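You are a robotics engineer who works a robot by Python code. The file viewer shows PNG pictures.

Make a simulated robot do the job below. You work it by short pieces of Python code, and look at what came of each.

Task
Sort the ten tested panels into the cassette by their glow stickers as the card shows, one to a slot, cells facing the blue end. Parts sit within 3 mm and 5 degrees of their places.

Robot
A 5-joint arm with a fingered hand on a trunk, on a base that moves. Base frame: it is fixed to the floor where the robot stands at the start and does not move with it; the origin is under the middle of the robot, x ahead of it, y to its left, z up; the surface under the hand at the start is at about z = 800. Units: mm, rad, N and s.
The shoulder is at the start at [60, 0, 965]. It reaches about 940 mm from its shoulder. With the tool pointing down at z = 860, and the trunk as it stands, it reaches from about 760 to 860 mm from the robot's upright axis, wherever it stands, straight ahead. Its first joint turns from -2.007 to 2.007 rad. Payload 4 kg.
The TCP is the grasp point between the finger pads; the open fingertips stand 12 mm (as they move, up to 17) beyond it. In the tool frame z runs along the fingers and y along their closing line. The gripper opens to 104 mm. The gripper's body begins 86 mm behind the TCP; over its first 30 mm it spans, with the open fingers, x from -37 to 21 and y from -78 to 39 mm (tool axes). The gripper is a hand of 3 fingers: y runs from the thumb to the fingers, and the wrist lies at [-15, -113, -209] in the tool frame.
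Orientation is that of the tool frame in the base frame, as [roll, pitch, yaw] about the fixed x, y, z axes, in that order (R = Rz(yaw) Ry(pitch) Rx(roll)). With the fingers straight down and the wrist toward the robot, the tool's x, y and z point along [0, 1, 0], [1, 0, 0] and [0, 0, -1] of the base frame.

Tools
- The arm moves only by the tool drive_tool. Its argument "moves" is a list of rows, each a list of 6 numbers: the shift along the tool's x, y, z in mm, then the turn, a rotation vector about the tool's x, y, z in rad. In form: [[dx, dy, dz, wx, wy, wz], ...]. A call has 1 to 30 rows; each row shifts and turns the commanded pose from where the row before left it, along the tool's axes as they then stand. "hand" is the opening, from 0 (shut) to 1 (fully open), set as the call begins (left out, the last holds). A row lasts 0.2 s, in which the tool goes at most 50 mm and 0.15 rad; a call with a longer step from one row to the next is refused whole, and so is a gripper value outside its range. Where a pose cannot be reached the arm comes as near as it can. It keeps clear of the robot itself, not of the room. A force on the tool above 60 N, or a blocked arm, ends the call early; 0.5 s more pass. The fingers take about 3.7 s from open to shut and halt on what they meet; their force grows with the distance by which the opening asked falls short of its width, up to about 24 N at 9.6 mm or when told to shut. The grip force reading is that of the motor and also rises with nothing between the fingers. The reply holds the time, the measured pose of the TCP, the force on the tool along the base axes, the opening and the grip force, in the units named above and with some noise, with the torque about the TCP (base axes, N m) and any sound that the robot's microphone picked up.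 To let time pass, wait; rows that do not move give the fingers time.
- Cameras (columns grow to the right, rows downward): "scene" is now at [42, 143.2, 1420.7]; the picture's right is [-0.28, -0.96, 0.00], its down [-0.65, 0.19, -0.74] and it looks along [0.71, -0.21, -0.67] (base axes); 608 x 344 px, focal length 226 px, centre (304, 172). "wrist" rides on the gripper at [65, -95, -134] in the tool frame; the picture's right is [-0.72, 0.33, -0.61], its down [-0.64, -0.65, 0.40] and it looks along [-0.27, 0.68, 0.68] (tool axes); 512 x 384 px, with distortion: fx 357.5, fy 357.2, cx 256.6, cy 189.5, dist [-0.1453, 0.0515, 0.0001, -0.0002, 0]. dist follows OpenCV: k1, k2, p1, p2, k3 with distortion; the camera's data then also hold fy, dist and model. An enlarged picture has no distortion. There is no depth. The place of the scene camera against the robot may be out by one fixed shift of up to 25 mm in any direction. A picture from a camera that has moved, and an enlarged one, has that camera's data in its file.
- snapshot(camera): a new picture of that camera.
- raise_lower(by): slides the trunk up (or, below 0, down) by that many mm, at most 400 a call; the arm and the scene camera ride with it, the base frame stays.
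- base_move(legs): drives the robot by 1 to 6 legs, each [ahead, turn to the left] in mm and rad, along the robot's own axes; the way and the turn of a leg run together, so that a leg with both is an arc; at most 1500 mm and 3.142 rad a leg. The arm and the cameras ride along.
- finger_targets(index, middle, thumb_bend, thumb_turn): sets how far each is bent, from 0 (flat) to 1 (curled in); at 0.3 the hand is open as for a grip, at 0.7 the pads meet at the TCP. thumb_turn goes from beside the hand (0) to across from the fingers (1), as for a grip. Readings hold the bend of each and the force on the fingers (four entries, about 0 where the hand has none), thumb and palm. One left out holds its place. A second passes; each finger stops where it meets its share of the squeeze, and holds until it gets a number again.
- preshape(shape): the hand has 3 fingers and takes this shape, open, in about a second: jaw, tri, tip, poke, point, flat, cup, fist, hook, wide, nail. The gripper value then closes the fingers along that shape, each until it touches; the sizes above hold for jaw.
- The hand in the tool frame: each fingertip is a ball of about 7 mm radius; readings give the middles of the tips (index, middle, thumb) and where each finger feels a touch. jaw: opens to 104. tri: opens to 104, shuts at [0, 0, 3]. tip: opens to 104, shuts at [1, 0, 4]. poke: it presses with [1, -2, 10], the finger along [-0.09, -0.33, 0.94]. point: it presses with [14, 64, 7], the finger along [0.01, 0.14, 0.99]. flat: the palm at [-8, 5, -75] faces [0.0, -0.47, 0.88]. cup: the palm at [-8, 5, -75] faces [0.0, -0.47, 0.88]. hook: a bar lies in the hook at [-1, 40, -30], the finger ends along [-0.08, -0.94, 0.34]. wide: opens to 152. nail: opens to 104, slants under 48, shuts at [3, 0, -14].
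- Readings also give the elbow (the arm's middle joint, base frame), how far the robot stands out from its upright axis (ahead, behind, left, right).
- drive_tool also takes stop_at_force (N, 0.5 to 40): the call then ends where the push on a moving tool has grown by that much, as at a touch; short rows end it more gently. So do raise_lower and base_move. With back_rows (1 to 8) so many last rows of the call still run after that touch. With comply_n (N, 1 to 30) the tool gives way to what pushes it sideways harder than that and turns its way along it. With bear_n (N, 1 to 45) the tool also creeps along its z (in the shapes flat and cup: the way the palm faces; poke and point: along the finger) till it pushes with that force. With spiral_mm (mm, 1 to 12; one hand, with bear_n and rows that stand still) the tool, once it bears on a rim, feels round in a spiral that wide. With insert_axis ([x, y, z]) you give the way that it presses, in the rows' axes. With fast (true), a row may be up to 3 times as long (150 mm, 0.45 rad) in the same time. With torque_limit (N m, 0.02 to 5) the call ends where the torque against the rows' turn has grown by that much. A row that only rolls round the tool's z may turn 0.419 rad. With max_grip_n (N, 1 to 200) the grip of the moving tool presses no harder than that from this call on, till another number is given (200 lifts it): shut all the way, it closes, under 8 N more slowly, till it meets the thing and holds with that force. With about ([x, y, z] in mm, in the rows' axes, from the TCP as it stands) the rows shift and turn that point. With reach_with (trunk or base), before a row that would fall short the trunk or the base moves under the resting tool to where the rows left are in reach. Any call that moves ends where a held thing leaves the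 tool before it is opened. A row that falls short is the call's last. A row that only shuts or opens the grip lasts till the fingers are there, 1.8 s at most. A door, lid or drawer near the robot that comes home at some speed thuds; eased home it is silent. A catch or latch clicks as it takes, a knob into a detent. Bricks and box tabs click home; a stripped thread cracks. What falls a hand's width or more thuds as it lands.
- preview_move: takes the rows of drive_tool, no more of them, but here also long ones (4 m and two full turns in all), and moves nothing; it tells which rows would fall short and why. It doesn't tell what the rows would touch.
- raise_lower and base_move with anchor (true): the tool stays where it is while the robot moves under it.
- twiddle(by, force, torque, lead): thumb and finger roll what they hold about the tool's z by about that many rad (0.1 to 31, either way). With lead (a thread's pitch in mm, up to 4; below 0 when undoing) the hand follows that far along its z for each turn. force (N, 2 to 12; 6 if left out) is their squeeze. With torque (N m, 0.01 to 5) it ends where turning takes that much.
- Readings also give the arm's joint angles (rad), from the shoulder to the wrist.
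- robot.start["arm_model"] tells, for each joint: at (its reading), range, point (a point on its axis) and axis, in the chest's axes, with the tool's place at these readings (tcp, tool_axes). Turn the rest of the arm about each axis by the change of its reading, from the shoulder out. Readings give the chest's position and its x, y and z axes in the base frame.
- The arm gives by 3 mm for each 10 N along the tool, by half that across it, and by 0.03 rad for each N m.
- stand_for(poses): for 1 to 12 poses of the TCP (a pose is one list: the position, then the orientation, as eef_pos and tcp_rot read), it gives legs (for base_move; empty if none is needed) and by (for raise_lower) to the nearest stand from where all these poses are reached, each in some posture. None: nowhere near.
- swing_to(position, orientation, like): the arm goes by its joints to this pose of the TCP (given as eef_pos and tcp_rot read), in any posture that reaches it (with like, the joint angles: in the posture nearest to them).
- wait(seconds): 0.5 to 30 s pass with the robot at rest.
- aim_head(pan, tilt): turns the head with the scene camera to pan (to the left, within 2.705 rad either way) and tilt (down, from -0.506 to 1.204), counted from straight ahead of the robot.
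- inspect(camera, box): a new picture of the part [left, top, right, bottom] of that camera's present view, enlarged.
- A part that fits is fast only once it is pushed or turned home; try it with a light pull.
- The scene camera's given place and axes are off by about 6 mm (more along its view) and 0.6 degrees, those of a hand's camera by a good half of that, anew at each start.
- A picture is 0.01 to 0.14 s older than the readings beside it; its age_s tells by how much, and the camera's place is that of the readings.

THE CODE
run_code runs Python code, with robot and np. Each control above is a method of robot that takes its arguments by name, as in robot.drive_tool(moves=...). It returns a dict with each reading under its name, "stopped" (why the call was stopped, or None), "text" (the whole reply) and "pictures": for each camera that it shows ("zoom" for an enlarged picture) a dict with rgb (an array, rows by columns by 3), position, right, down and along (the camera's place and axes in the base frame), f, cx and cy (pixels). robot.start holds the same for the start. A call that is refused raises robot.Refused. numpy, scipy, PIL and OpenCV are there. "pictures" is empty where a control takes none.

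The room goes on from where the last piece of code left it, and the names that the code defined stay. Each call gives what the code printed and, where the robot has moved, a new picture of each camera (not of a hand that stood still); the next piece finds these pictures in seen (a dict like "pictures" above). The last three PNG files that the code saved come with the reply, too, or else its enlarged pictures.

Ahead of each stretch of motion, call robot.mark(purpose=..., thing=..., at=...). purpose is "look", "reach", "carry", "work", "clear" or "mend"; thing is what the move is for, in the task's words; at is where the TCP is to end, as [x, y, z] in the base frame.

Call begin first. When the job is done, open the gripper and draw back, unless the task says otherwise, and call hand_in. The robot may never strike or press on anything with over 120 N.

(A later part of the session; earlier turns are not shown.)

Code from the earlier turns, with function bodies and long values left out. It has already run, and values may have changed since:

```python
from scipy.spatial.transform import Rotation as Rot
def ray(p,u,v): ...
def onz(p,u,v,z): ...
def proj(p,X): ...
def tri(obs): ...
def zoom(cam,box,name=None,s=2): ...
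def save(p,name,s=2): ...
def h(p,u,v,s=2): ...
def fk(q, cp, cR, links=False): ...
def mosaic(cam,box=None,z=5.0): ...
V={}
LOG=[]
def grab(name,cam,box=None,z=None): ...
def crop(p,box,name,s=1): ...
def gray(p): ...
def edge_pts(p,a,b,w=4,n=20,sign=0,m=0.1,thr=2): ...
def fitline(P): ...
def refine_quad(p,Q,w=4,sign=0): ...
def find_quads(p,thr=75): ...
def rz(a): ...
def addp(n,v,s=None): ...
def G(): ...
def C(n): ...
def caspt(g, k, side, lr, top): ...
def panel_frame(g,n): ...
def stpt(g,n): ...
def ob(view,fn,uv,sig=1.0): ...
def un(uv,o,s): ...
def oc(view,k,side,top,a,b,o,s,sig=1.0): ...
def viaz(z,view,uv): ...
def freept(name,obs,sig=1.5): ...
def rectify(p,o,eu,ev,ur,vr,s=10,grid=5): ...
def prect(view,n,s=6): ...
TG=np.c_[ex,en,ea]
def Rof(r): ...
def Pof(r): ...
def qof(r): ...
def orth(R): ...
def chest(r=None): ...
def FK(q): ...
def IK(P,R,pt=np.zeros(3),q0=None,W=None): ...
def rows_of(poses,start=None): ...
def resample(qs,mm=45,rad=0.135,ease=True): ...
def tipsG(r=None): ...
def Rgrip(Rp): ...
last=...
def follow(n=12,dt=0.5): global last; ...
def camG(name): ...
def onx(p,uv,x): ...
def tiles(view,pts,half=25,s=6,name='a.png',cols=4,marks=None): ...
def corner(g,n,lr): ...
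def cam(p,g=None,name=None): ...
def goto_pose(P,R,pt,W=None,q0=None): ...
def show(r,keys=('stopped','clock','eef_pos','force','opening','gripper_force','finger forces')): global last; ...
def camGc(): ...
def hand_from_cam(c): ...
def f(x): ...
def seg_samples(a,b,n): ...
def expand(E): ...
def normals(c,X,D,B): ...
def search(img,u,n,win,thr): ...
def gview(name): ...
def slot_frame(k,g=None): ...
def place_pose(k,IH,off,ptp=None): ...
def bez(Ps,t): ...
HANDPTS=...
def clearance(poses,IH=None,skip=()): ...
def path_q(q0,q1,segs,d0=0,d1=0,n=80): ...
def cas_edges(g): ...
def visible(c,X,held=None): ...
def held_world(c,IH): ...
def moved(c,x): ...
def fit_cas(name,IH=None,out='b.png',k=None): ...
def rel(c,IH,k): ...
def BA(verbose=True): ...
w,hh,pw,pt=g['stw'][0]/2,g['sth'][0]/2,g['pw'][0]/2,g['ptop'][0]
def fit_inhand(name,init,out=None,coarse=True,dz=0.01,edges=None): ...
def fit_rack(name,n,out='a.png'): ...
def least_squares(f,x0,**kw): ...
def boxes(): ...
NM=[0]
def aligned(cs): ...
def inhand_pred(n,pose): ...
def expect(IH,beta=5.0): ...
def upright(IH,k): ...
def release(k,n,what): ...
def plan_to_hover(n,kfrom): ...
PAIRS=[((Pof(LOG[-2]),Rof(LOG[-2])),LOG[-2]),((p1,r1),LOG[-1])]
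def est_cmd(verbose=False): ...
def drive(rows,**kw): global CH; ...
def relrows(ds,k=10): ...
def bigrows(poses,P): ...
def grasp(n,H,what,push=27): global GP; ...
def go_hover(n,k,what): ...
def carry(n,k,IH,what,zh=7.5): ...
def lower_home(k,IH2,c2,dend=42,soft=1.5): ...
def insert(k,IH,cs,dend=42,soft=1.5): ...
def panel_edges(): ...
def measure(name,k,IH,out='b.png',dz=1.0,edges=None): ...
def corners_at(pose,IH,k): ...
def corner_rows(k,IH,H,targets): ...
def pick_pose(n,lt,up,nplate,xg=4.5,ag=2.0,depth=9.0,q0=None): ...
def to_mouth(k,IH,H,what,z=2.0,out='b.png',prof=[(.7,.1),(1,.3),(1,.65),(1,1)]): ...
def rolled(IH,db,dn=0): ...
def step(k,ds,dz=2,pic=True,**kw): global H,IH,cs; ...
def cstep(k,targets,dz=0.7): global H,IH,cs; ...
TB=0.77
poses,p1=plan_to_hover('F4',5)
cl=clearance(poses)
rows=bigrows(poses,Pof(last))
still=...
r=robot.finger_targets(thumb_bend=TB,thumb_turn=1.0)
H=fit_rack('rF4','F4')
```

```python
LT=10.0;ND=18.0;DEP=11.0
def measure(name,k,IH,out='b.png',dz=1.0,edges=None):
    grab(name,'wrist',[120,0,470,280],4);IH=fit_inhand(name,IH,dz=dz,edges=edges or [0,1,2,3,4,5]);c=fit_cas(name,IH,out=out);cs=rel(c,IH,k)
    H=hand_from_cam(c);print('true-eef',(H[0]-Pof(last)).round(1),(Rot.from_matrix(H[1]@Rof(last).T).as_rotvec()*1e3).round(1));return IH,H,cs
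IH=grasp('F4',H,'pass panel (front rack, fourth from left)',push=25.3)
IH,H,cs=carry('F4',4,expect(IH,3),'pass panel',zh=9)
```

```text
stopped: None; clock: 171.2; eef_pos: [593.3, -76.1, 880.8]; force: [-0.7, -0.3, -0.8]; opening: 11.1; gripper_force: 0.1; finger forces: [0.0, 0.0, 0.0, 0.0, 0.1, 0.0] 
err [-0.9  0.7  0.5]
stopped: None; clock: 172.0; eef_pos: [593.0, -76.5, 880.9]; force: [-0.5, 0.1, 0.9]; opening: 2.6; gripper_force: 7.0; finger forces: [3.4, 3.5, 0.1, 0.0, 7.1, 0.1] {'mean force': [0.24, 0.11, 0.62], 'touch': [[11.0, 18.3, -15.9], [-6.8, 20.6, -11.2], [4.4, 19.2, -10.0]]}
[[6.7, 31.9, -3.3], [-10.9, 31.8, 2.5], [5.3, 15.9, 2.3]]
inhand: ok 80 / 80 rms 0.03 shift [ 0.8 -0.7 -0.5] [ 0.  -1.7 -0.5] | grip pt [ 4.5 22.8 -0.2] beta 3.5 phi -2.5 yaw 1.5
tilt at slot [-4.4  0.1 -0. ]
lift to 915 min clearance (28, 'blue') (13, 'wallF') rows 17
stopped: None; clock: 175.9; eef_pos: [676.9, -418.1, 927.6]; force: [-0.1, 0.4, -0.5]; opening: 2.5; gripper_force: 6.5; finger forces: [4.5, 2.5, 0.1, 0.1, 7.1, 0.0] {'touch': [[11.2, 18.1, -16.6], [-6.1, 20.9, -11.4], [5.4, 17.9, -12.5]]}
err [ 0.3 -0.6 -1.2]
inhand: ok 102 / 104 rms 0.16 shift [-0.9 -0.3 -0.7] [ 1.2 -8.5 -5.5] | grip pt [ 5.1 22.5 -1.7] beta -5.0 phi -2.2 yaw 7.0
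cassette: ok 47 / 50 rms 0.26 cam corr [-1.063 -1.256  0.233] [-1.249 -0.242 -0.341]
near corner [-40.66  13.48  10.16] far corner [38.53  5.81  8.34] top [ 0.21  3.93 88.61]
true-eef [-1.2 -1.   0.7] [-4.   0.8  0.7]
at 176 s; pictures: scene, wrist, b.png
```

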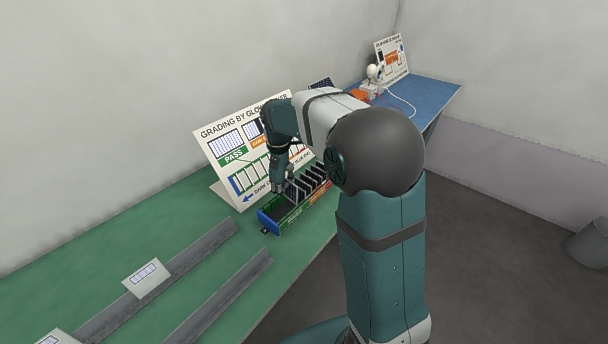

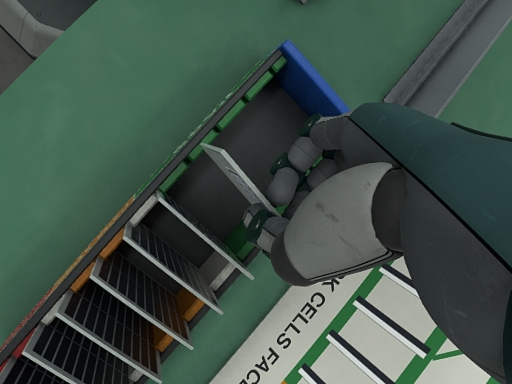

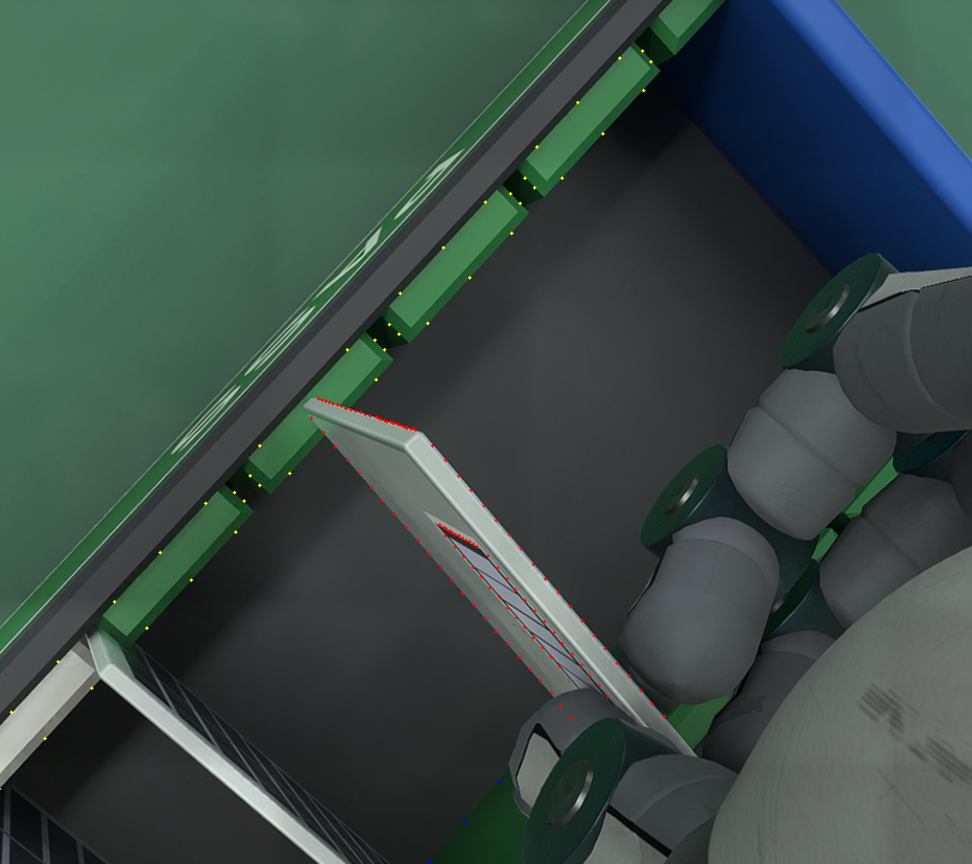

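```python
def enter(k,d=2.8):
    m=(cs[0]+cs[1])/2;sl=(cs[2][1]-m[1])/80;dx=-0.15-m[0];dy=0.0-m[1];z0=m[2]
    if abs(dx)<0.2: dx=0
    if abs(dy)<0.2: dy=0
    r=step(k,[(dx,dy,-0.25*z0),(dx,dy,-z0-0.5),(dx,dy-0.5*sl*d,-z0-d)],dz=1.5)
    return max(cs[0][2],cs[1][2])<-1.3 and np.linalg.norm(r['force'])<3
IH,H,cs=to_mouth(4,IH,H,'pass panel',z=2.6,out=None)
assert aligned(cs)
print(enter(4))
```

```text
stopped: None; clock: 177.0; eef_pos: [677.4, -425.0, 922.7]; force: [-0.9, -0.1, 0.1]; opening: 2.5; gripper_force: 7.2; finger forces: [4.4, 2.6, 0.0, 0.0, 7.1, 0.0] {'touch': [[11.7, 17.4, -16.8], [-5.6, 21.0, -10.3], [5.3, 17.2, -13.2]]}
asked [ 1.9 -8.2 -6.1] got [ 0.5 -6.9 -4.9]
inhand: ok 102 / 104 rms 0.17 shift [ 0. -0. -0.] [ 0.  -0.  -0.1] | grip pt [ 5.1 22.5 -1.7] beta -5.1 phi -2.3 yaw 7.0
cassette: ok 46 / 48 rms 0.11 cam corr [ 0.36  -1.163  0.097] [-0.782 -0.58  -0.707]
near corner [-40.75   0.27   4.72] far corner [38.82  0.07  4.5 ] top [-0.75 -4.44 84.05]
true-eef [-0.6 -2.   1.5] [-1.3 -1.6 -1.9]
stopped: None; clock: 178.0; eef_pos: [678.9, -426.0, 915.6]; force: [0.2, -0.6, 0.1]; opening: 2.5; gripper_force: 6.8; finger forces: [4.3, 2.6, 0.0, 0.0, 7.0, 0.0] {'touch': [[12.0, 18.9, -17.0], [-6.5, 21.4, -9.7], [5.4, 18.0, -11.3]]}
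inhand: ok 102 / 104 rms 0.18 shift [ 0.  -0.1 -0.3] [0.  0.2 0.1] | grip pt [ 5.1 22.5 -2. ] beta -4.9 phi -2.3 yaw 6.9
cassette: ok 44 / 47 rms 0.16 cam corr [-0.872 -1.829  0.248] [-1.252 -0.058 -0.883]
near corner [-39.97   0.21  -3.07] far corner [39.6   0.16 -3.37] top [ 0.12 -4.14 76.24]
true-eef [-1.2 -0.7  0.5] [-1.4 -1.  -1.3]
True
at 178 s; pictures: scene, wrist, a.png
```

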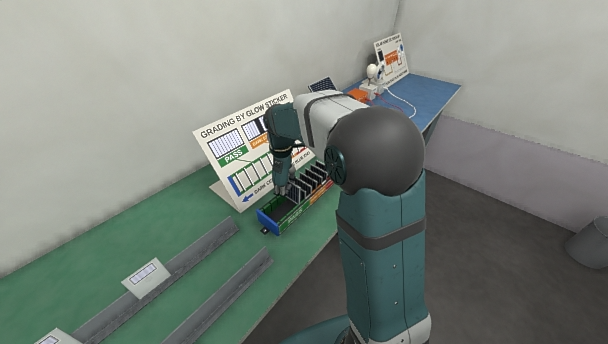

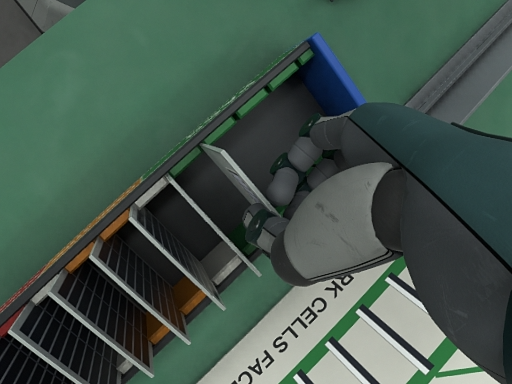

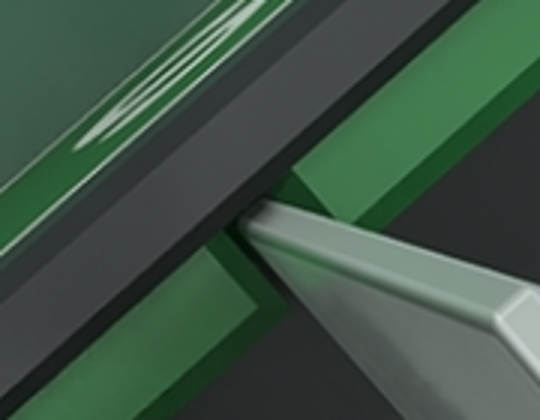

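```python
def lower_home(k,IH2,c2,dend=42,soft=1.5):
    dep=-(c2[0][2]+c2[1][2])/2;yt=c2[2][1]*0.88;dx=-0.5*c2[2][0];yt-=0.4*np.sign(yt)
    ds=[(dx*min(1,(d-dep)/10),-yt*np.clip((d-dep)/8.0,0,1),-(d-dep)) for d in (dep+2.5,dep+5.5,*np.linspace(dep+9,dend-5,4),dend-1.5,dend)]
    r=drive(relrows(ds),max_grip_n=soft);print(tipsG().round(1).tolist());NM[0]+=1
    IH3,H,c3=measure(f'm{NM[0]}',k,upright(IH2,k),dz=3,edges=[0,1,3,4,5],out=None)
    okk=r['stopped'] is None and c3[2][2]<79.6-dend+4 and np.linalg.norm(r['force'])<8
    p=V[f'm{NM[0]}'];cx,cy=int(p['cx']),int(p['cy']);save(p['rgb'][cy-300:cy+200,cx-420:cx+250],'b.png',0.8)
    return IH3,H,c3,okk
IH,H,cs,okk=lower_home(4,IH,cs,dend=41);assert okk
release(4,'F4','pass panel')
LT=11.0;YW=3.0
H=go_hover('B3',4,'pass panel (back rack, middle)')
```

```text
stopped: None; clock: 179.8; eef_pos: [679.0, -422.3, 878.1]; force: [0.2, 0.0, 0.0]; opening: 3.0; gripper_force: 4.7; finger forces: [3.2, 1.5, 0.0, 0.0, 4.7, 0.1] {'touch': [[11.3, 18.1, -17.0], [-6.5, 20.0, -10.4], [5.2, 17.9, -11.2]]}
[[6.7, 31.9, -3.3], [-10.5, 30.6, 3.3], [5.3, 15.9, 2.3]]
inhand: ok 74 / 80 rms 0.46 shift [-0.6  0.2  3.2] [-1.9  0.1 -0.2] | grip pt [ 4.5 22.7  1.3] beta -1.4 phi -0.6 yaw 7.2
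cassette: ok 42 / 43 rms 0.27 cam corr [-0.759 -2.424  1.056] [-1.629 -0.956 -0.631]
near corner [-36.34   0.25 -45.  ] far corner [ 43.19  -0.07 -42.31] top [ 0.74  0.26 35.88]
true-eef [-1.  -0.8  0.8] [ 0.1 -1.4 -1.4]
stopped: None; clock: 180.9; eef_pos: [678.8, -422.1, 878.4]; force: [0.3, -0.5, -0.2]; opening: 10.4; gripper_force: 0.1; finger forces: [0.1, 0.1, 0.0, 0.1, 0.1, 0.0] {'mean force': [-0.02, -0.1, -0.14]}
[[6.7, 31.9, -3.3], [-10.5, 30.6, 3.3], [2.7, 7.7, 2.3]]
clear [(1, 'slot4'), (12, 'slot4'), (36, 'slot4')] (12, 'B3') 16
stopped: None; clock: 184.7; eef_pos: [767.8, 16.1, 906.3]; force: [-0.6, 0.1, 0.3]; opening: 11.8; gripper_force: 0.1; finger forces: [0.0, 0.1, 0.0, 0.0, 0.0, 0.0] 
err [-1.3  0.8 -1.1] [[6.7, 31.9, -3.3], [-10.5, 30.6, 3.3], [2.6, 6.7, 0.8]]
rack: ok 76 / 76 rms 0.10 corr [ 0.3  1.1 -0.2] true-eef [ 0.  -0.4  0.5] top centre in G [ 5.2 17.9 18.1]
at 185 s; pictures: scene, wrist, b.png, a.png
```

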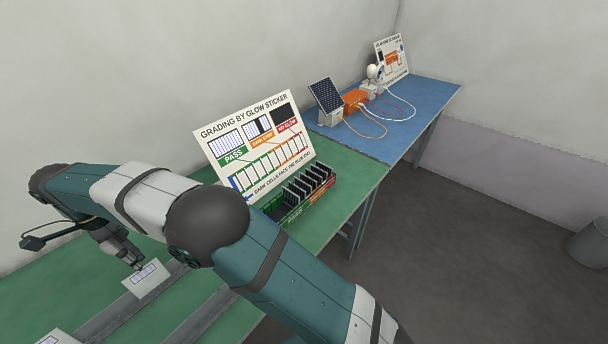

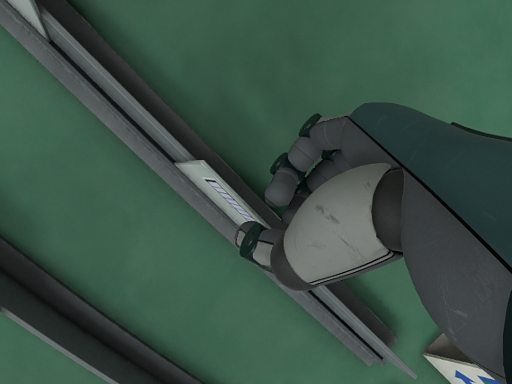

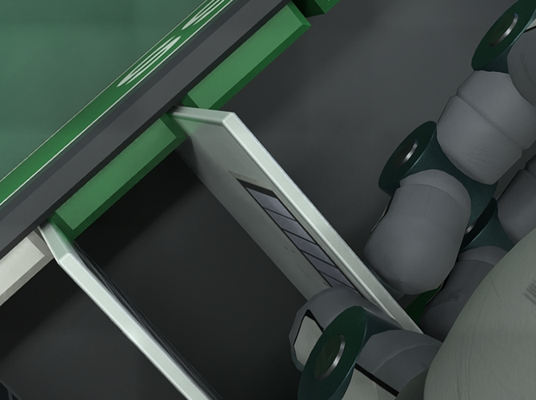

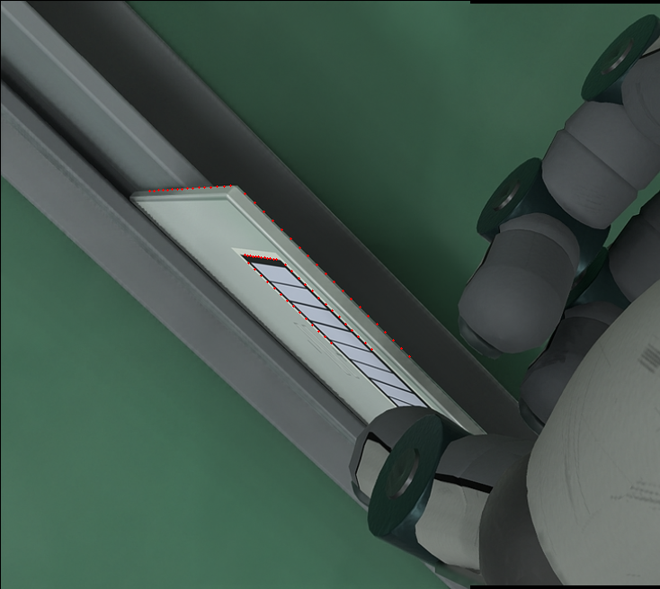

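```python
def expect2(IH,beta,yaw):
    o,R=IH;piv=np.array([1,0,pt-9.]);R2=R@Rot.from_rotvec([0,np.radians(beta)-R[1,2],R[1,1]-np.radians(yaw)]).as_matrix()
    return o+R@piv-R2@piv+[1.2,0,-0.8],R2
ND=18.5;NPL=23.3
IH=grasp('B3',H,'pass panel (back rack, middle)',push=25.8)
IH,H,cs=carry('B3',3,expect2(IH,-2,6),'pass panel',zh=9)
S,Rc=slot_frame(1)
save(np.hstack([rectify(C('s1'),S+Rc@[-46,0,0],Rc[:,1],np.array([0,0,-1.]),(-10,35),(-20,20),10),rectify(C('s1'),S+Rc@[0,22,0],Rc[:,0],np.array([0,0,-1.]),(-55,0),(-20,20),10)]),'c.png',1)
```

```text
stopped: None; clock: 186.2; eef_pos: [754.9, 15.3, 882.1]; force: [0.4, -0.5, -0.7]; opening: 11.8; gripper_force: 0.0; finger forces: [0.1, 0.0, 0.0, 0.0, 0.0, 0.0] 
err [ 0.9 -0.4  0.7]
stopped: None; clock: 187.2; eef_pos: [755.0, 15.1, 882.3]; force: [-0.6, -0.6, -0.1]; opening: 2.7; gripper_force: 6.3; finger forces: [1.8, 4.4, 0.1, 0.0, 6.0, 0.0] {'mean force': [0.08, -0.14, 0.38], 'touch': [[10.8, 19.7, -17.1], [-6.1, 20.5, -10.8], [4.9, 18.9, -11.1]]}
[[6.8, 32.3, -2.7], [-11.1, 30.6, 3.1], [5.2, 16.2, 2.2]]
inhand: ok 80 / 80 rms 0.03 shift [ 0.9 -0.  -0.4] [-0.  -2.1 -0.8] | grip pt [ 5.7 23.3  0.4] beta 2.1 phi -3.9 yaw 3.8
tilt at slot [ 0.1 -0.   0. ]
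lift to 915 min clearance (28, 'slot4') (11, 'wallB') rows 17
stopped: None; clock: 191.1; eef_pos: [678.7, -393.8, 929.9]; force: [0.4, 0.1, -0.8]; opening: 2.5; gripper_force: 6.1; finger forces: [3.7, 2.5, 0.0, 0.0, 6.2, 0.0] {'touch': [[10.9, 19.0, -16.8], [-5.9, 21.4, -9.7], [4.1, 18.6, -11.8]]}
err [-1.3 -1.  -0.4]
inhand: ok 103 / 104 rms 0.18 shift [ 0.1 -0.1 -0.5] [-0.3 -3.9 -2.5] | grip pt [ 7.  23.2 -0.9] beta -5.9 phi -2.7 yaw 8.5
cassette: ok 37 / 43 rms 0.17 cam corr [-0.105 -0.862  1.329] [-0.703 -0.63  -0.017]
near corner [-40.85   5.64   9.71] far corner [38.63  1.85  9.98] top [-1.64 -1.75 89.23]
true-eef [-0.4 -1.1  0.6] [-1.3 -1.3 -1. ]
at 191 s; pictures: scene, wrist, b.png, c.png
```

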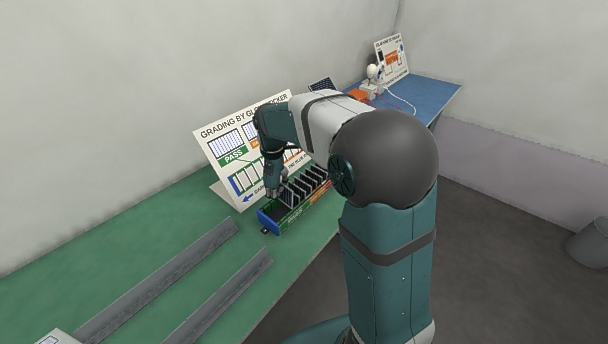

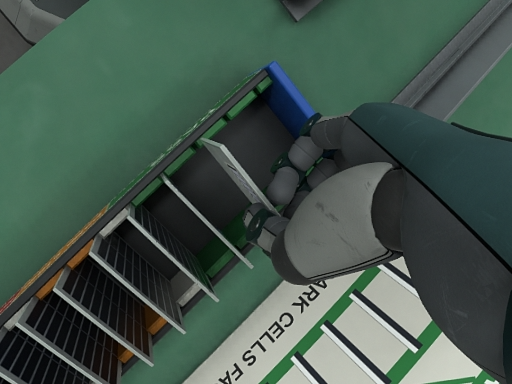

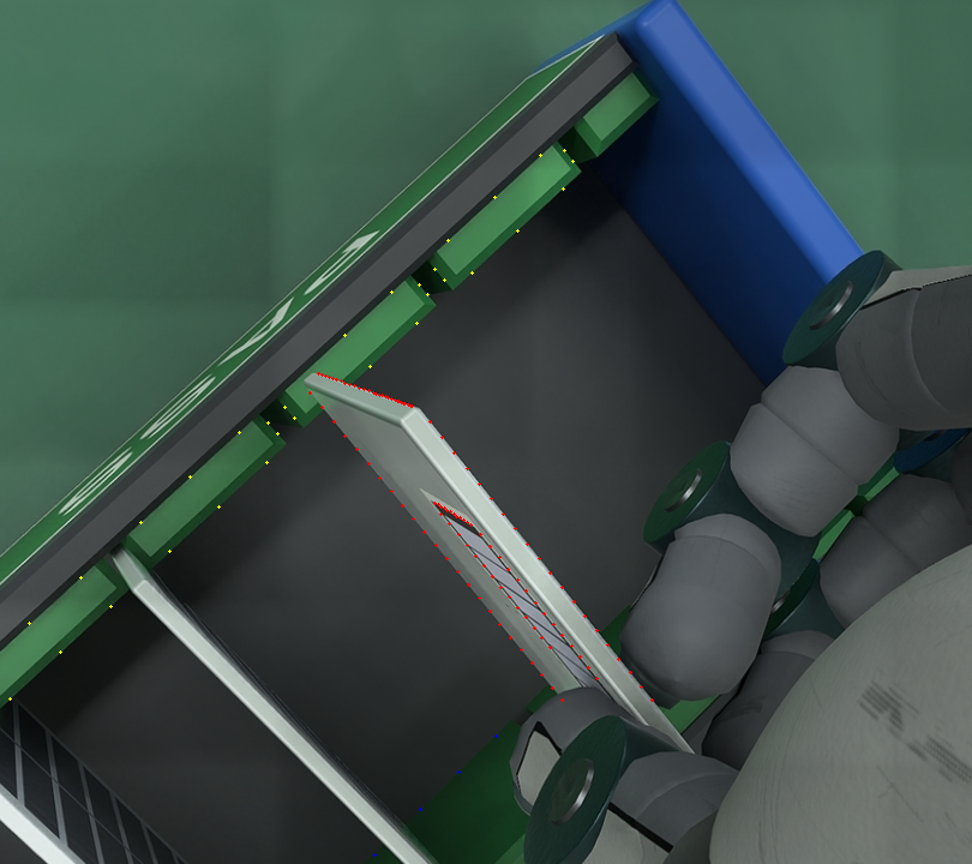

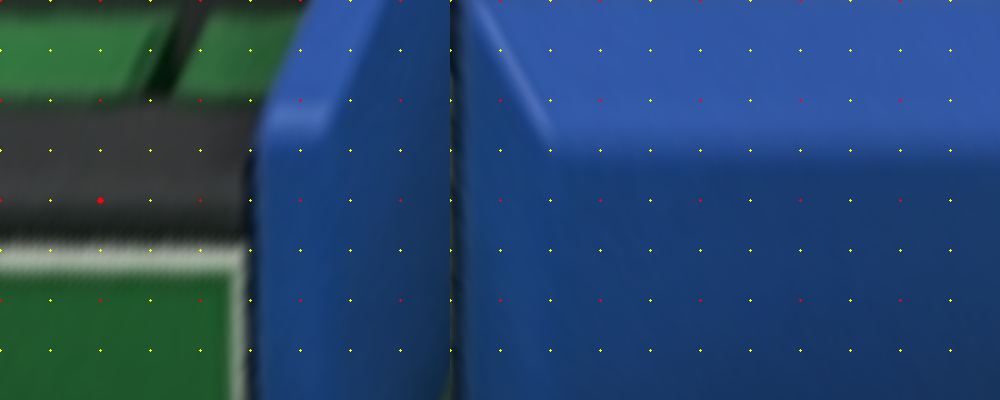

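```python
def measure(name,k,IH,out='b.png',dz=1.0,edges=None):
    grab(name,'wrist',[0,30,400,384],4);IH=fit_inhand(name,IH,dz=dz,edges=edges or [0,1,2,3,4,5]);c=fit_cas(name,IH,out=out);cs=rel(c,IH,k)
    H=hand_from_cam(c);print('true-eef',(H[0]-Pof(last)).round(1),(Rot.from_matrix(H[1]@Rof(last).T).as_rotvec()*1e3).round(1));return IH,H,cs
IH,H,cs=to_mouth(3,IH,H,'pass panel',z=2.3,out=None)
assert aligned(cs)
assert enter(3)
IH,H,cs,okk=lower_home(3,IH,cs,dend=40.5);print(okk)
zs=zoom('scene',[235,170,337,228]);zs['cam']='scene';save(zs['rgb'][40:344,80:440],'c.png',2.5)
```

```text
stopped: None; clock: 192.1; eef_pos: [682.4, -397.8, 924.0]; force: [0.2, 0.4, -1.1]; opening: 2.5; gripper_force: 6.2; finger forces: [3.7, 2.4, 0.0, 0.0, 6.2, 0.0] {'touch': [[11.6, 18.4, -16.7], [-6.0, 20.8, -10.1], [3.7, 17.7, -11.2]]}
asked [ 2.6 -3.3 -7.5] got [ 3.7 -4.  -5.9]
inhand: ok 103 / 104 rms 0.18 shift [ 0.  -0.  -0.1] [-0.  -0.2 -0.1] | grip pt [ 7.  23.2 -0.9] beta -6.1 phi -2.6 yaw 8.6
cassette: ok 56 / 61 rms 0.22 cam corr [-0.548 -0.369  1.992] [-0.374 -1.01  -1.722]
near corner [-40.28   0.35   4.27] far corner [39.3   0.36  4.34] top [-0.55 -5.19 83.69]
true-eef [-2.  -0.1  0.9] [-1.2  0.1 -1.6]
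stopped: None; clock: 193.1; eef_pos: [682.7, -396.1, 917.7]; force: [-0.2, 0.9, 0.3]; opening: 2.9; gripper_force: 7.1; finger forces: [3.9, 2.5, 0.0, 0.1, 6.3, 0.0] {'touch': [[10.5, 18.3, -16.6], [-6.6, 20.8, -10.3], [4.3, 17.6, -13.5]]}
inhand: ok 103 / 104 rms 0.15 shift [-0.  -0.1 -0.4] [-0.1  1.1  0.2] | grip pt [ 7.  23.1 -1.3] beta -5.0 phi -2.7 yaw 8.4
cassette: ok 53 / 59 rms 0.09 cam corr [-0.511  0.121  0.889] [ 0.161 -0.171 -1.346]
near corner [-39.38  -0.65  -2.45] far corner [40.19 -0.4  -2.03] top [ 0.   -4.45 77.24]
true-eef [-1.7 -1.3  0.4] [-2.9 -1.5 -2.2]
stopped: None; clock: 195.0; eef_pos: [683.1, -392.6, 877.8]; force: [0.9, -0.7, -0.3]; opening: 3.2; gripper_force: 3.3; finger forces: [2.2, 1.2, 0.0, 0.0, 3.4, 0.1] {'touch': [[11.0, 18.6, -16.4], [-5.9, 22.0, -10.8], [4.5, 17.6, -10.5]]}
[[6.8, 32.3, -2.7], [-10.9, 30.9, 2.1], [5.3, 15.2, 3.4]]
inhand: ok 71 / 80 rms 0.04 shift [-0.2 -0.   1. ] [-0.  -0.4  0.5] | grip pt [ 6.8 23.1 -0.3] beta -2.5 phi -3.4 yaw 8.3
cassette: ok 51 / 54 rms 0.21 cam corr [-0.605 -1.173  1.219] [-0.751 -0.851 -0.679]
near corner [-39.41  -0.32 -42.67] far corner [ 40.16   0.08 -42.66] top [ 0.37 -0.66 36.91]
true-eef [-1.9 -1.3  1. ] [ 0.4  0.3 -4. ]
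True
at 195 s; pictures: scene, wrist, a.png, b.png, c.png
```

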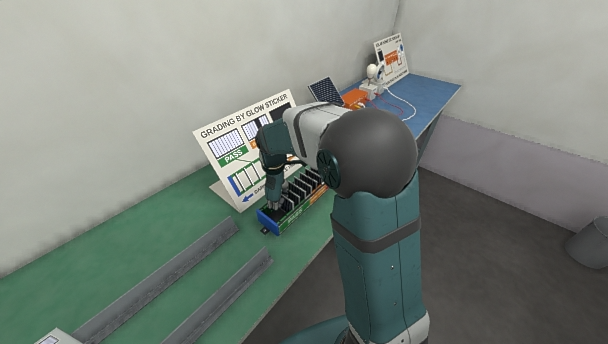

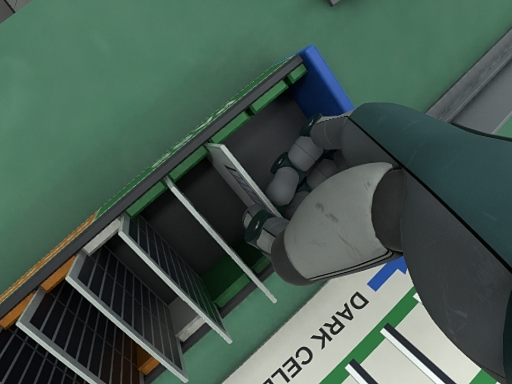

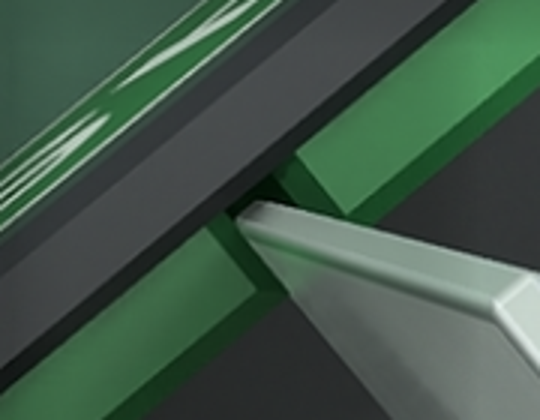

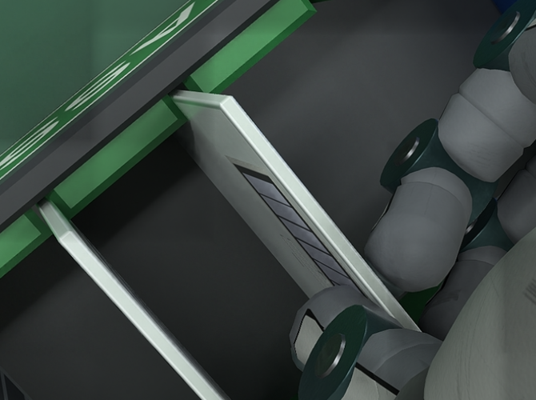

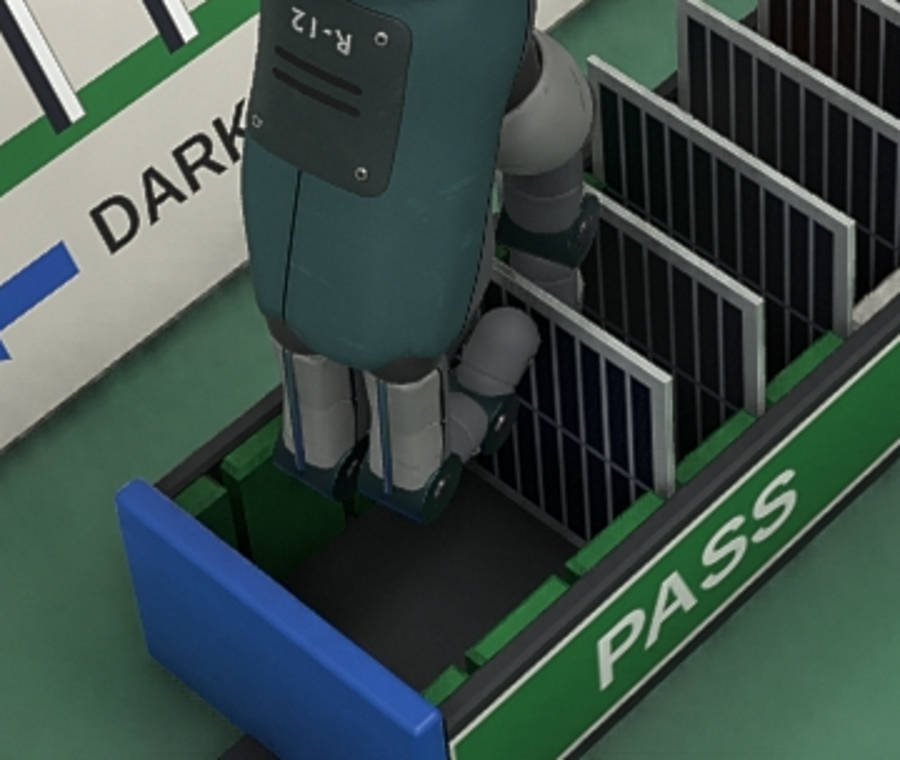

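```python
c=gview(f'm{NM[0]}');org=(int(c['cx'])-420,int(c['cy'])-300)
for nm_,uv,x in [('DIP',(411,156),14.5),('DIP',(411,156),16),('PIP',(505,36),17),('PIP',(505,36),19)]: print(nm_,onx(c,un(uv,org,0.8),x))
cz=cam(zs);RG=H[1]@TG
for nm_,a,b in [('DIP',(411,156),(500,424)),('PIP',(505,36),(441,490))]:
    cw=dict(c);cw.update(position=H[0]+RG@c['position'],right=RG@c['right'],down=RG@c['down'],along=RG@c['along'])
    X,e=tri([(cw,*un(a,org,0.8)),(cz,*un(b,(80,40),2.5))]);print(nm_,RG.T@(X-H[0]),e)
release(3,'B3','pass panel')
LT=12.0;YW=4.0
H=go_hover('B1',3,'pass panel (back rack, left)')
```

```text
DIP [14.5   45.39   4.461]
DIP [16.    44.093 -0.693]
PIP [17.    68.674 -1.885]
PIP [19.   65.89 -8.85]
DIP [13.668 46.316  8.483] [0.3, 0.3]
PIP [16.196 70.142  2.018] [0.3, 0.3]
stopped: None; clock: 196.1; eef_pos: [683.1, -392.4, 878.0]; force: [-0.3, 0.0, -0.4]; opening: 12.5; gripper_force: 0.1; finger forces: [0.1, 0.0, 0.0, 0.1, 0.0, 0.0] {'mean force': [-0.28, -0.34, -0.16]}
[[6.8, 32.3, -2.7], [-11.1, 31.3, 3.8], [2.6, 6.2, 1.1]]
clear [(0, 'slot3'), (12, 'slot3'), (37, 'slot3')] (11, 'B1') 17
stopped: None; clock: 200.0; eef_pos: [771.7, 211.2, 906.1]; force: [-0.1, 0.9, -1.0]; opening: 13.1; gripper_force: 0.1; finger forces: [0.0, 0.0, 0.1, 0.0, 0.1, 0.0] 
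err [-1.1  0.8  0.5] [[6.8, 32.3, -2.7], [-11.1, 31.3, 3.8], [3.3, 4.6, 1.9]]
rack: ok 76 / 76 rms 0.12 corr [-0.8 -0.6 -0.1] true-eef [-1.3 -1.9 -0.2] top centre in G [ 7.  18.5 18.6]
at 200 s; pictures: scene, wrist, a.png
```

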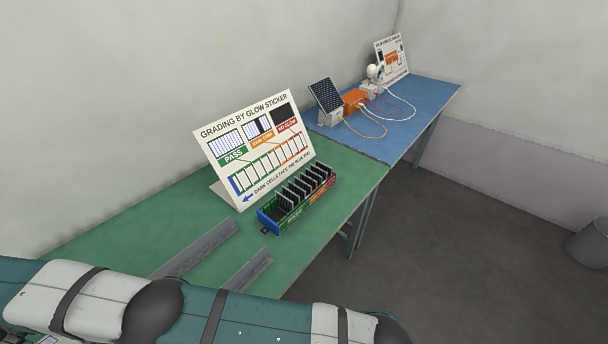

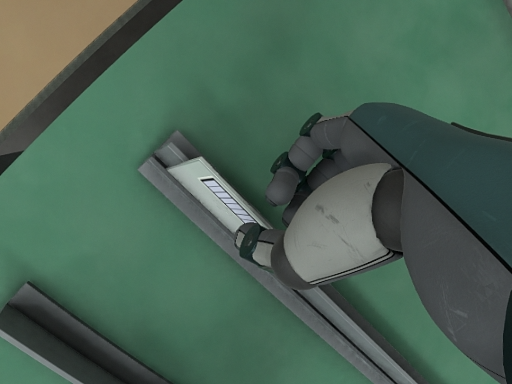

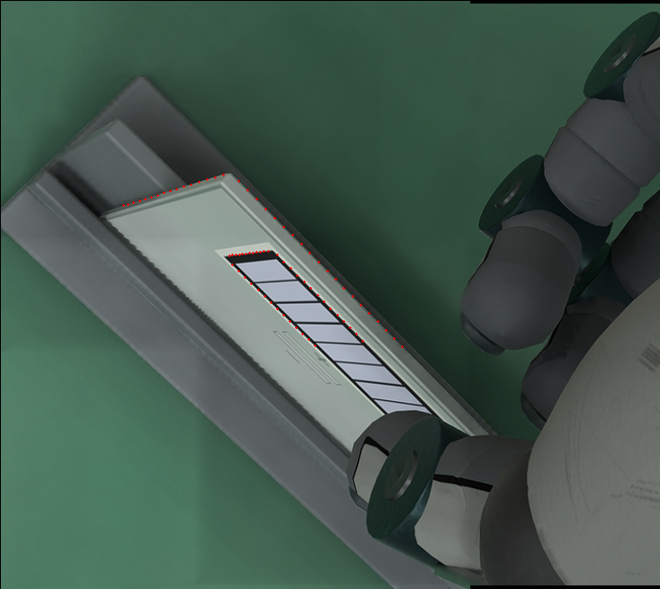

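```python
HANDPTS[:]=[[3.5,6,1.5,8],[3,4,-17,9],[1,8,-46,14],[7,32.3,-2.5,9],[-11,31.3,3.8,9],[7,46.3,8.5,8.5],[-11,47,15,8.5],[8,70,2,9.5],[-12,73,7,9.5]]
DEP=10.5;NPL=23.6
IH=grasp('B1',H,'pass panel (back rack, left)',push=26.3)
IH,H,cs=carry('B1',2,expect2(IH,-4,7.5),'pass panel',zh=9)
```

```text
stopped: None; clock: 200.7; eef_pos: [772.5, 211.1, 905.2]; force: [-0.8, -0.3, -0.2]; opening: 13.1; gripper_force: 0.0; finger forces: [0.0, 0.1, 0.0, 0.0, 0.1, 0.0] {'out of reach, approached as far as the arm can': 'row 1 (row 1: the arm is stretched; short by 3.0 mm and 0.0 rad)'}
err [12.8 -1.2 23.3]
stopped: None; clock: 201.9; eef_pos: [772.6, 211.0, 905.1]; force: [0.2, 0.3, -0.7]; opening: 0.0; gripper_force: 0.1; finger forces: [0.0, 0.0, 0.0, 0.0, 0.0, 0.0] {'mean force': [0.13, -0.13, -0.06]}
[[7.4, 34.9, -2.3], [-11.1, 31.3, 3.8], [5.9, 21.4, 2.5]]
inhand: ok 28 / 80 rms 0.59 shift [-5.3 -0.7  0. ] [ 0.  10.5  0.7] | grip pt [ 3.3 22.9 25.2] beta 16.5 phi -7.1 yaw 3.5
Traceback (most recent call last):
  File "code85", line 4, in <module>
    IH=grasp('B1',H,'pass panel (back rack, left)',push=26.3)
  File "code59", line 15, in grasp
    assert r['finger forces'][4]>5 and r['finger forces'][0]+r['finger forces'][1]>4.5
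           ^^^^^^^^^^^^^^^^^^^^^^^^^^^^^^^^^^^^^^^^^^^^^^^^^^^^^^^^^^^^^^^^^^^^^^^^^^^
AssertionError
at 202 s; pictures: scene, wrist, 1139_zoom.png, 1140_zoom.png, 1141_zoom.png
```

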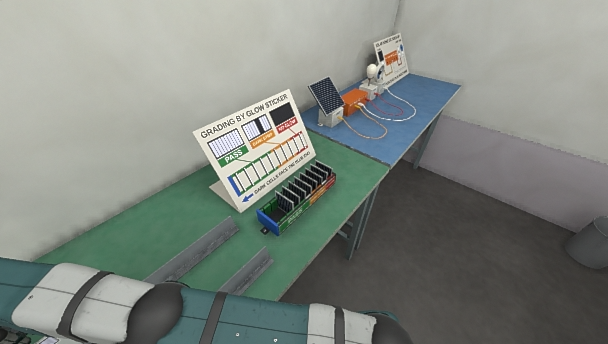

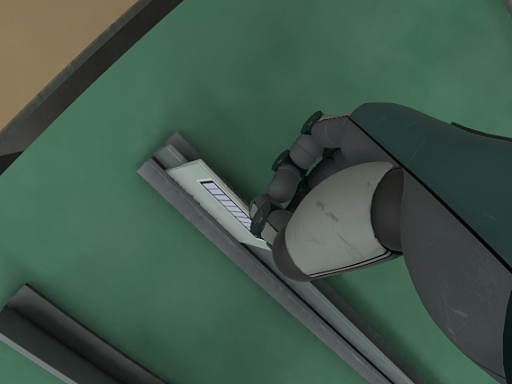

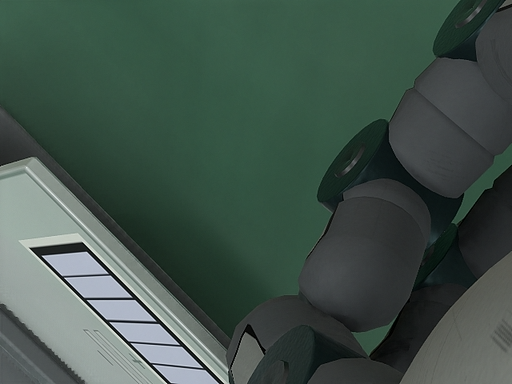

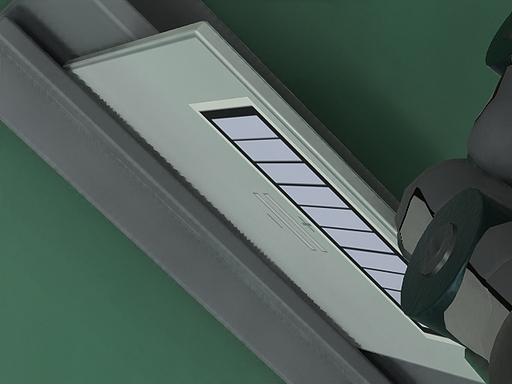

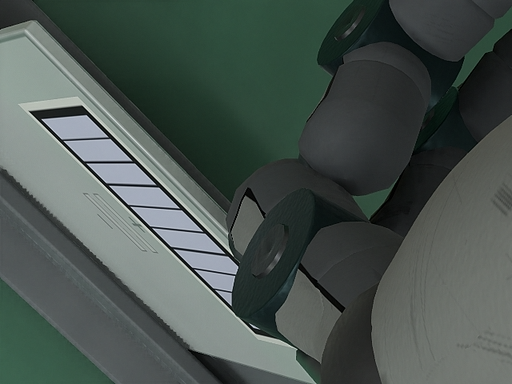

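```python
print(qof(last));print(LOG[-2]['text'][-260:])
CH=(Pof(last),Rof(last));PAIRS[:]=[(CH,LOG[-1])]
for lt in (12,7,5):
    print(lt,[pick_pose('B1',lt,u_,nn,depth=DEP)[0][2].round(2) for u_,nn in [(24,ND),(0,26),(35,26),(50,26)]])
LT=6.0
way=[pick_pose('B1',lt,u_,nn,depth=DEP)[1:3] for lt,u_,nn in [(9,26,ND),(LT,24,ND),(LT,0,26),(LT,35,26),(LT,55,26)]]
print(robot.preview_move(moves=rows_of(way))['text'])
```

```text
[-1.204  1.218  0.202  1.826  0.553]
 [-478.0, 512.0]
robot x, y, heading: [224.0, -136.2, -0.605]
stands out: [354.0, 286.0, 691.0, 326.0]
chest position: [220.2, -135.0, 964.6]
chest axes: [[0.8221, -0.5693, 0.0001], [0.5693, 0.8221, -0.0001], [0.0, 0.0001, 1.0]]
head pan, tilt: [-0.284, 0.738]
12 [np.float64(0.21), np.float64(0.21), np.float64(0.21), np.float64(0.21)]
7 [np.float64(0.21), np.float64(0.53), np.float64(0.21), np.float64(0.21)]
5 [np.float64(0.36), np.float64(0.67), np.float64(0.39), np.float64(0.21)]
every row is in reach
fingertips at the last pose, as now bent (base frame): [[806.0, 218.0, 932.0], [803.0, 199.0, 927.0], [793.0, 216.0, 927.0]]
at 202 s; pictures: scene, wrist
```

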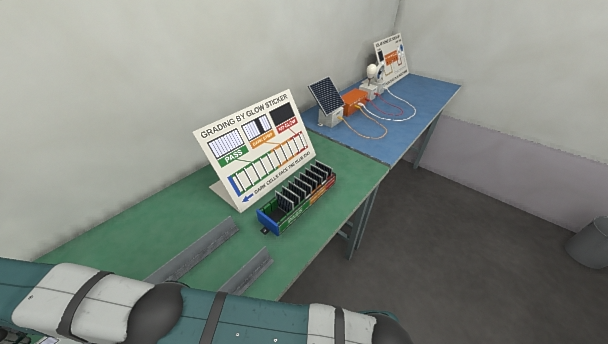

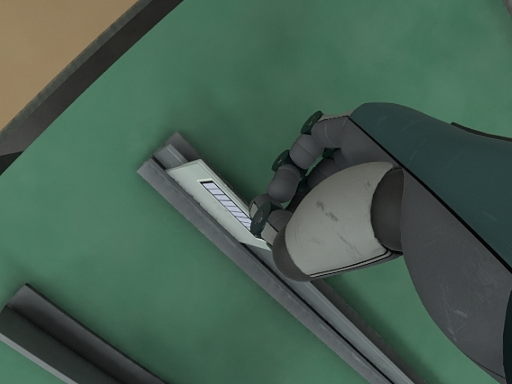

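```python
_drive=drive
def drive(rows,**kw):
    pv=robot.preview_move(moves=rows)['text'];assert pv.startswith('every row is in reach'),pv
    r=_drive(rows,**kw);assert not any('out of reach' in k for k in r),'short';return r
LT=2.0
print([pick_pose('B1',LT,u_,nn,depth=DEP)[0][2].round(2) for u_,nn in [(26,ND),(0,27),(35,27),(50,27)]])
q1,p1,r1,e=pick_pose('B1',LT,26,ND,depth=DEP);P,R=CH;dr=Rot.from_matrix(r1@R.T).as_rotvec();print(p1-P,np.degrees(dr))
robot.mark(purpose='mend',thing='pass panel (back rack, left), at full stretch',at=p1.round().tolist())
r=robot.finger_targets(thumb_bend=TB,thumb_turn=1.0);show(r);print(tipsG().round(1).tolist())
r=drive(rows_of([(P+(p1-P)*t,Rot.from_rotvec(dr*t).as_matrix()@R) for t in (0.15,0.4,0.75,1)]));print(Pof(r)-p1,qof(r))
H=fit_rack('rB1','B1')
```

```text
[np.float64(0.62), np.float64(0.83), np.float64(0.66), np.float64(0.56)]
[-0.059 -0.508 -2.023] [ 2.006 -3.061  0.017]
stopped: None; clock: 203.0; eef_pos: [772.6, 211.0, 905.1]; force: [-1.0, 0.7, 0.8]; opening: 12.9; gripper_force: 0.0; finger forces: [0.0, 0.0, 0.1, 0.1, 0.1, 0.0] {'mean force': [0.06, 0.03, 0.15]}
[[6.8, 33.2, -1.5], [-11.1, 31.3, 3.8], [1.4, 5.8, 0.1]]
stopped: None; clock: 204.1; eef_pos: [772.3, 209.6, 903.6]; force: [0.7, 0.4, 0.8]; opening: 13.1; gripper_force: 0.0; finger forces: [0.0, 0.0, 0.0, 0.0, 0.1, 0.1] 
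[-0.241 -0.892  0.523] [-1.203  0.986  0.644  1.552  0.55 ]
rack: ok 76 / 76 rms 0.43 corr [-1.  -2.2  0.1] true-eef [-2.  -1.  -0.4] top centre in G [ 6.9 17.4 17.1]
at 204 s; pictures: scene, wrist, a.png
```

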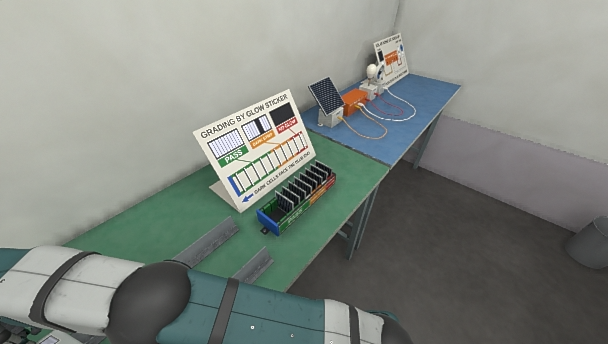

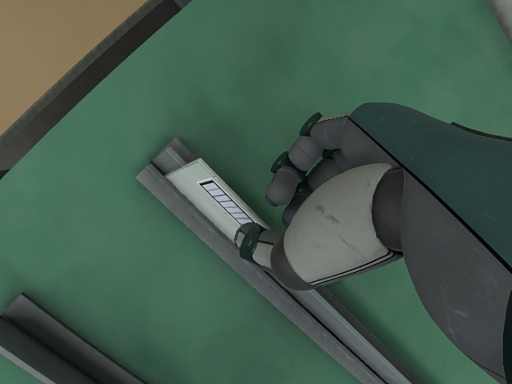

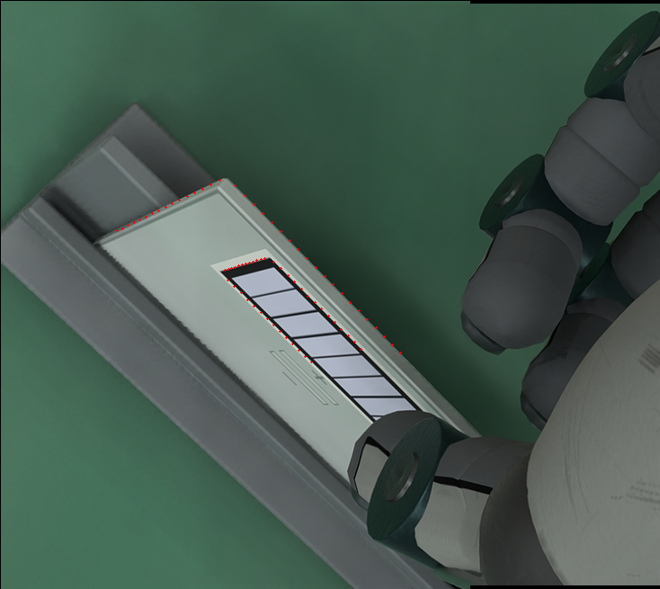

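```python
IH=grasp('B1',H,'pass panel (back rack, left)',push=27.5)
_path_q=path_q
def path_q(*a,**k):
    qs=_path_q(*a,**k);assert min(q[2] for q in qs)>0.45,min(q[2] for q in qs);return qs
IH,H,cs=carry('B1',2,expect2(IH,-2,7.5),'pass panel',zh=9)
```

```text
stopped: None; clock: 205.6; eef_pos: [759.5, 211.3, 877.1]; force: [0.2, -0.7, 0.4]; opening: 13.1; gripper_force: 0.1; finger forces: [0.0, 0.0, 0.0, 0.0, 0.1, 0.0] 
err [ 0.7  0.  -1.6]
stopped: None; clock: 206.7; eef_pos: [759.5, 211.3, 876.9]; force: [-0.4, 0.4, -0.1]; opening: 3.2; gripper_force: 6.2; finger forces: [3.7, 2.5, 0.0, 0.0, 6.2, 0.1] {'mean force': [0.36, 0.13, 0.1], 'touch': [[11.7, 20.7, -15.1], [-6.1, 21.8, -10.0], [4.9, 20.1, -11.4]]}
[[7.0, 33.7, -1.9], [-11.7, 31.6, 4.6], [5.1, 16.8, 2.4]]
inhand: ok 80 / 80 rms 0.39 shift [ 1.9  0.6 -1.7] [-0.6 -2.7 -0.3] | grip pt [ 6.3 24.2 -2.7] beta 10.5 phi -1.5 yaw 4.1
tilt at slot [ 1.6 -0.   0. ]
lift to 915 min clearance (24, 'blue') (16, 'wallB') rows 18
stopped: None; clock: 210.7; eef_pos: [678.2, -365.2, 924.7]; force: [0.4, 0.4, 0.5]; opening: 2.7; gripper_force: 5.7; finger forces: [3.5, 2.2, 0.0, 0.1, 5.7, 0.1] {'touch': [[10.9, 20.6, -17.2], [-6.1, 21.3, -10.0], [4.5, 19.7, -11.6]]}
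err [-3.9  0.4 -1.4]
inhand: ok 101 / 104 rms 0.13 shift [-1.1 -0.7  1. ] [ 0.1 -3.2 -2.5] | grip pt [ 6.4 23.5 -2.5] beta -5.1 phi 0.1 yaw 10.0
cassette: ok 46 / 53 rms 0.14 cam corr [-0.194 -1.774  1.401] [-1.191 -0.397 -1.805]
near corner [-43.08   6.21   8.13] far corner [36.4   2.36  7.63] top [-3.16 -2.4  87.18]
true-eef [-0.7 -0.5  1. ] [-3.  -1.2 -0.6]
at 211 s; pictures: scene, wrist, b.png
```

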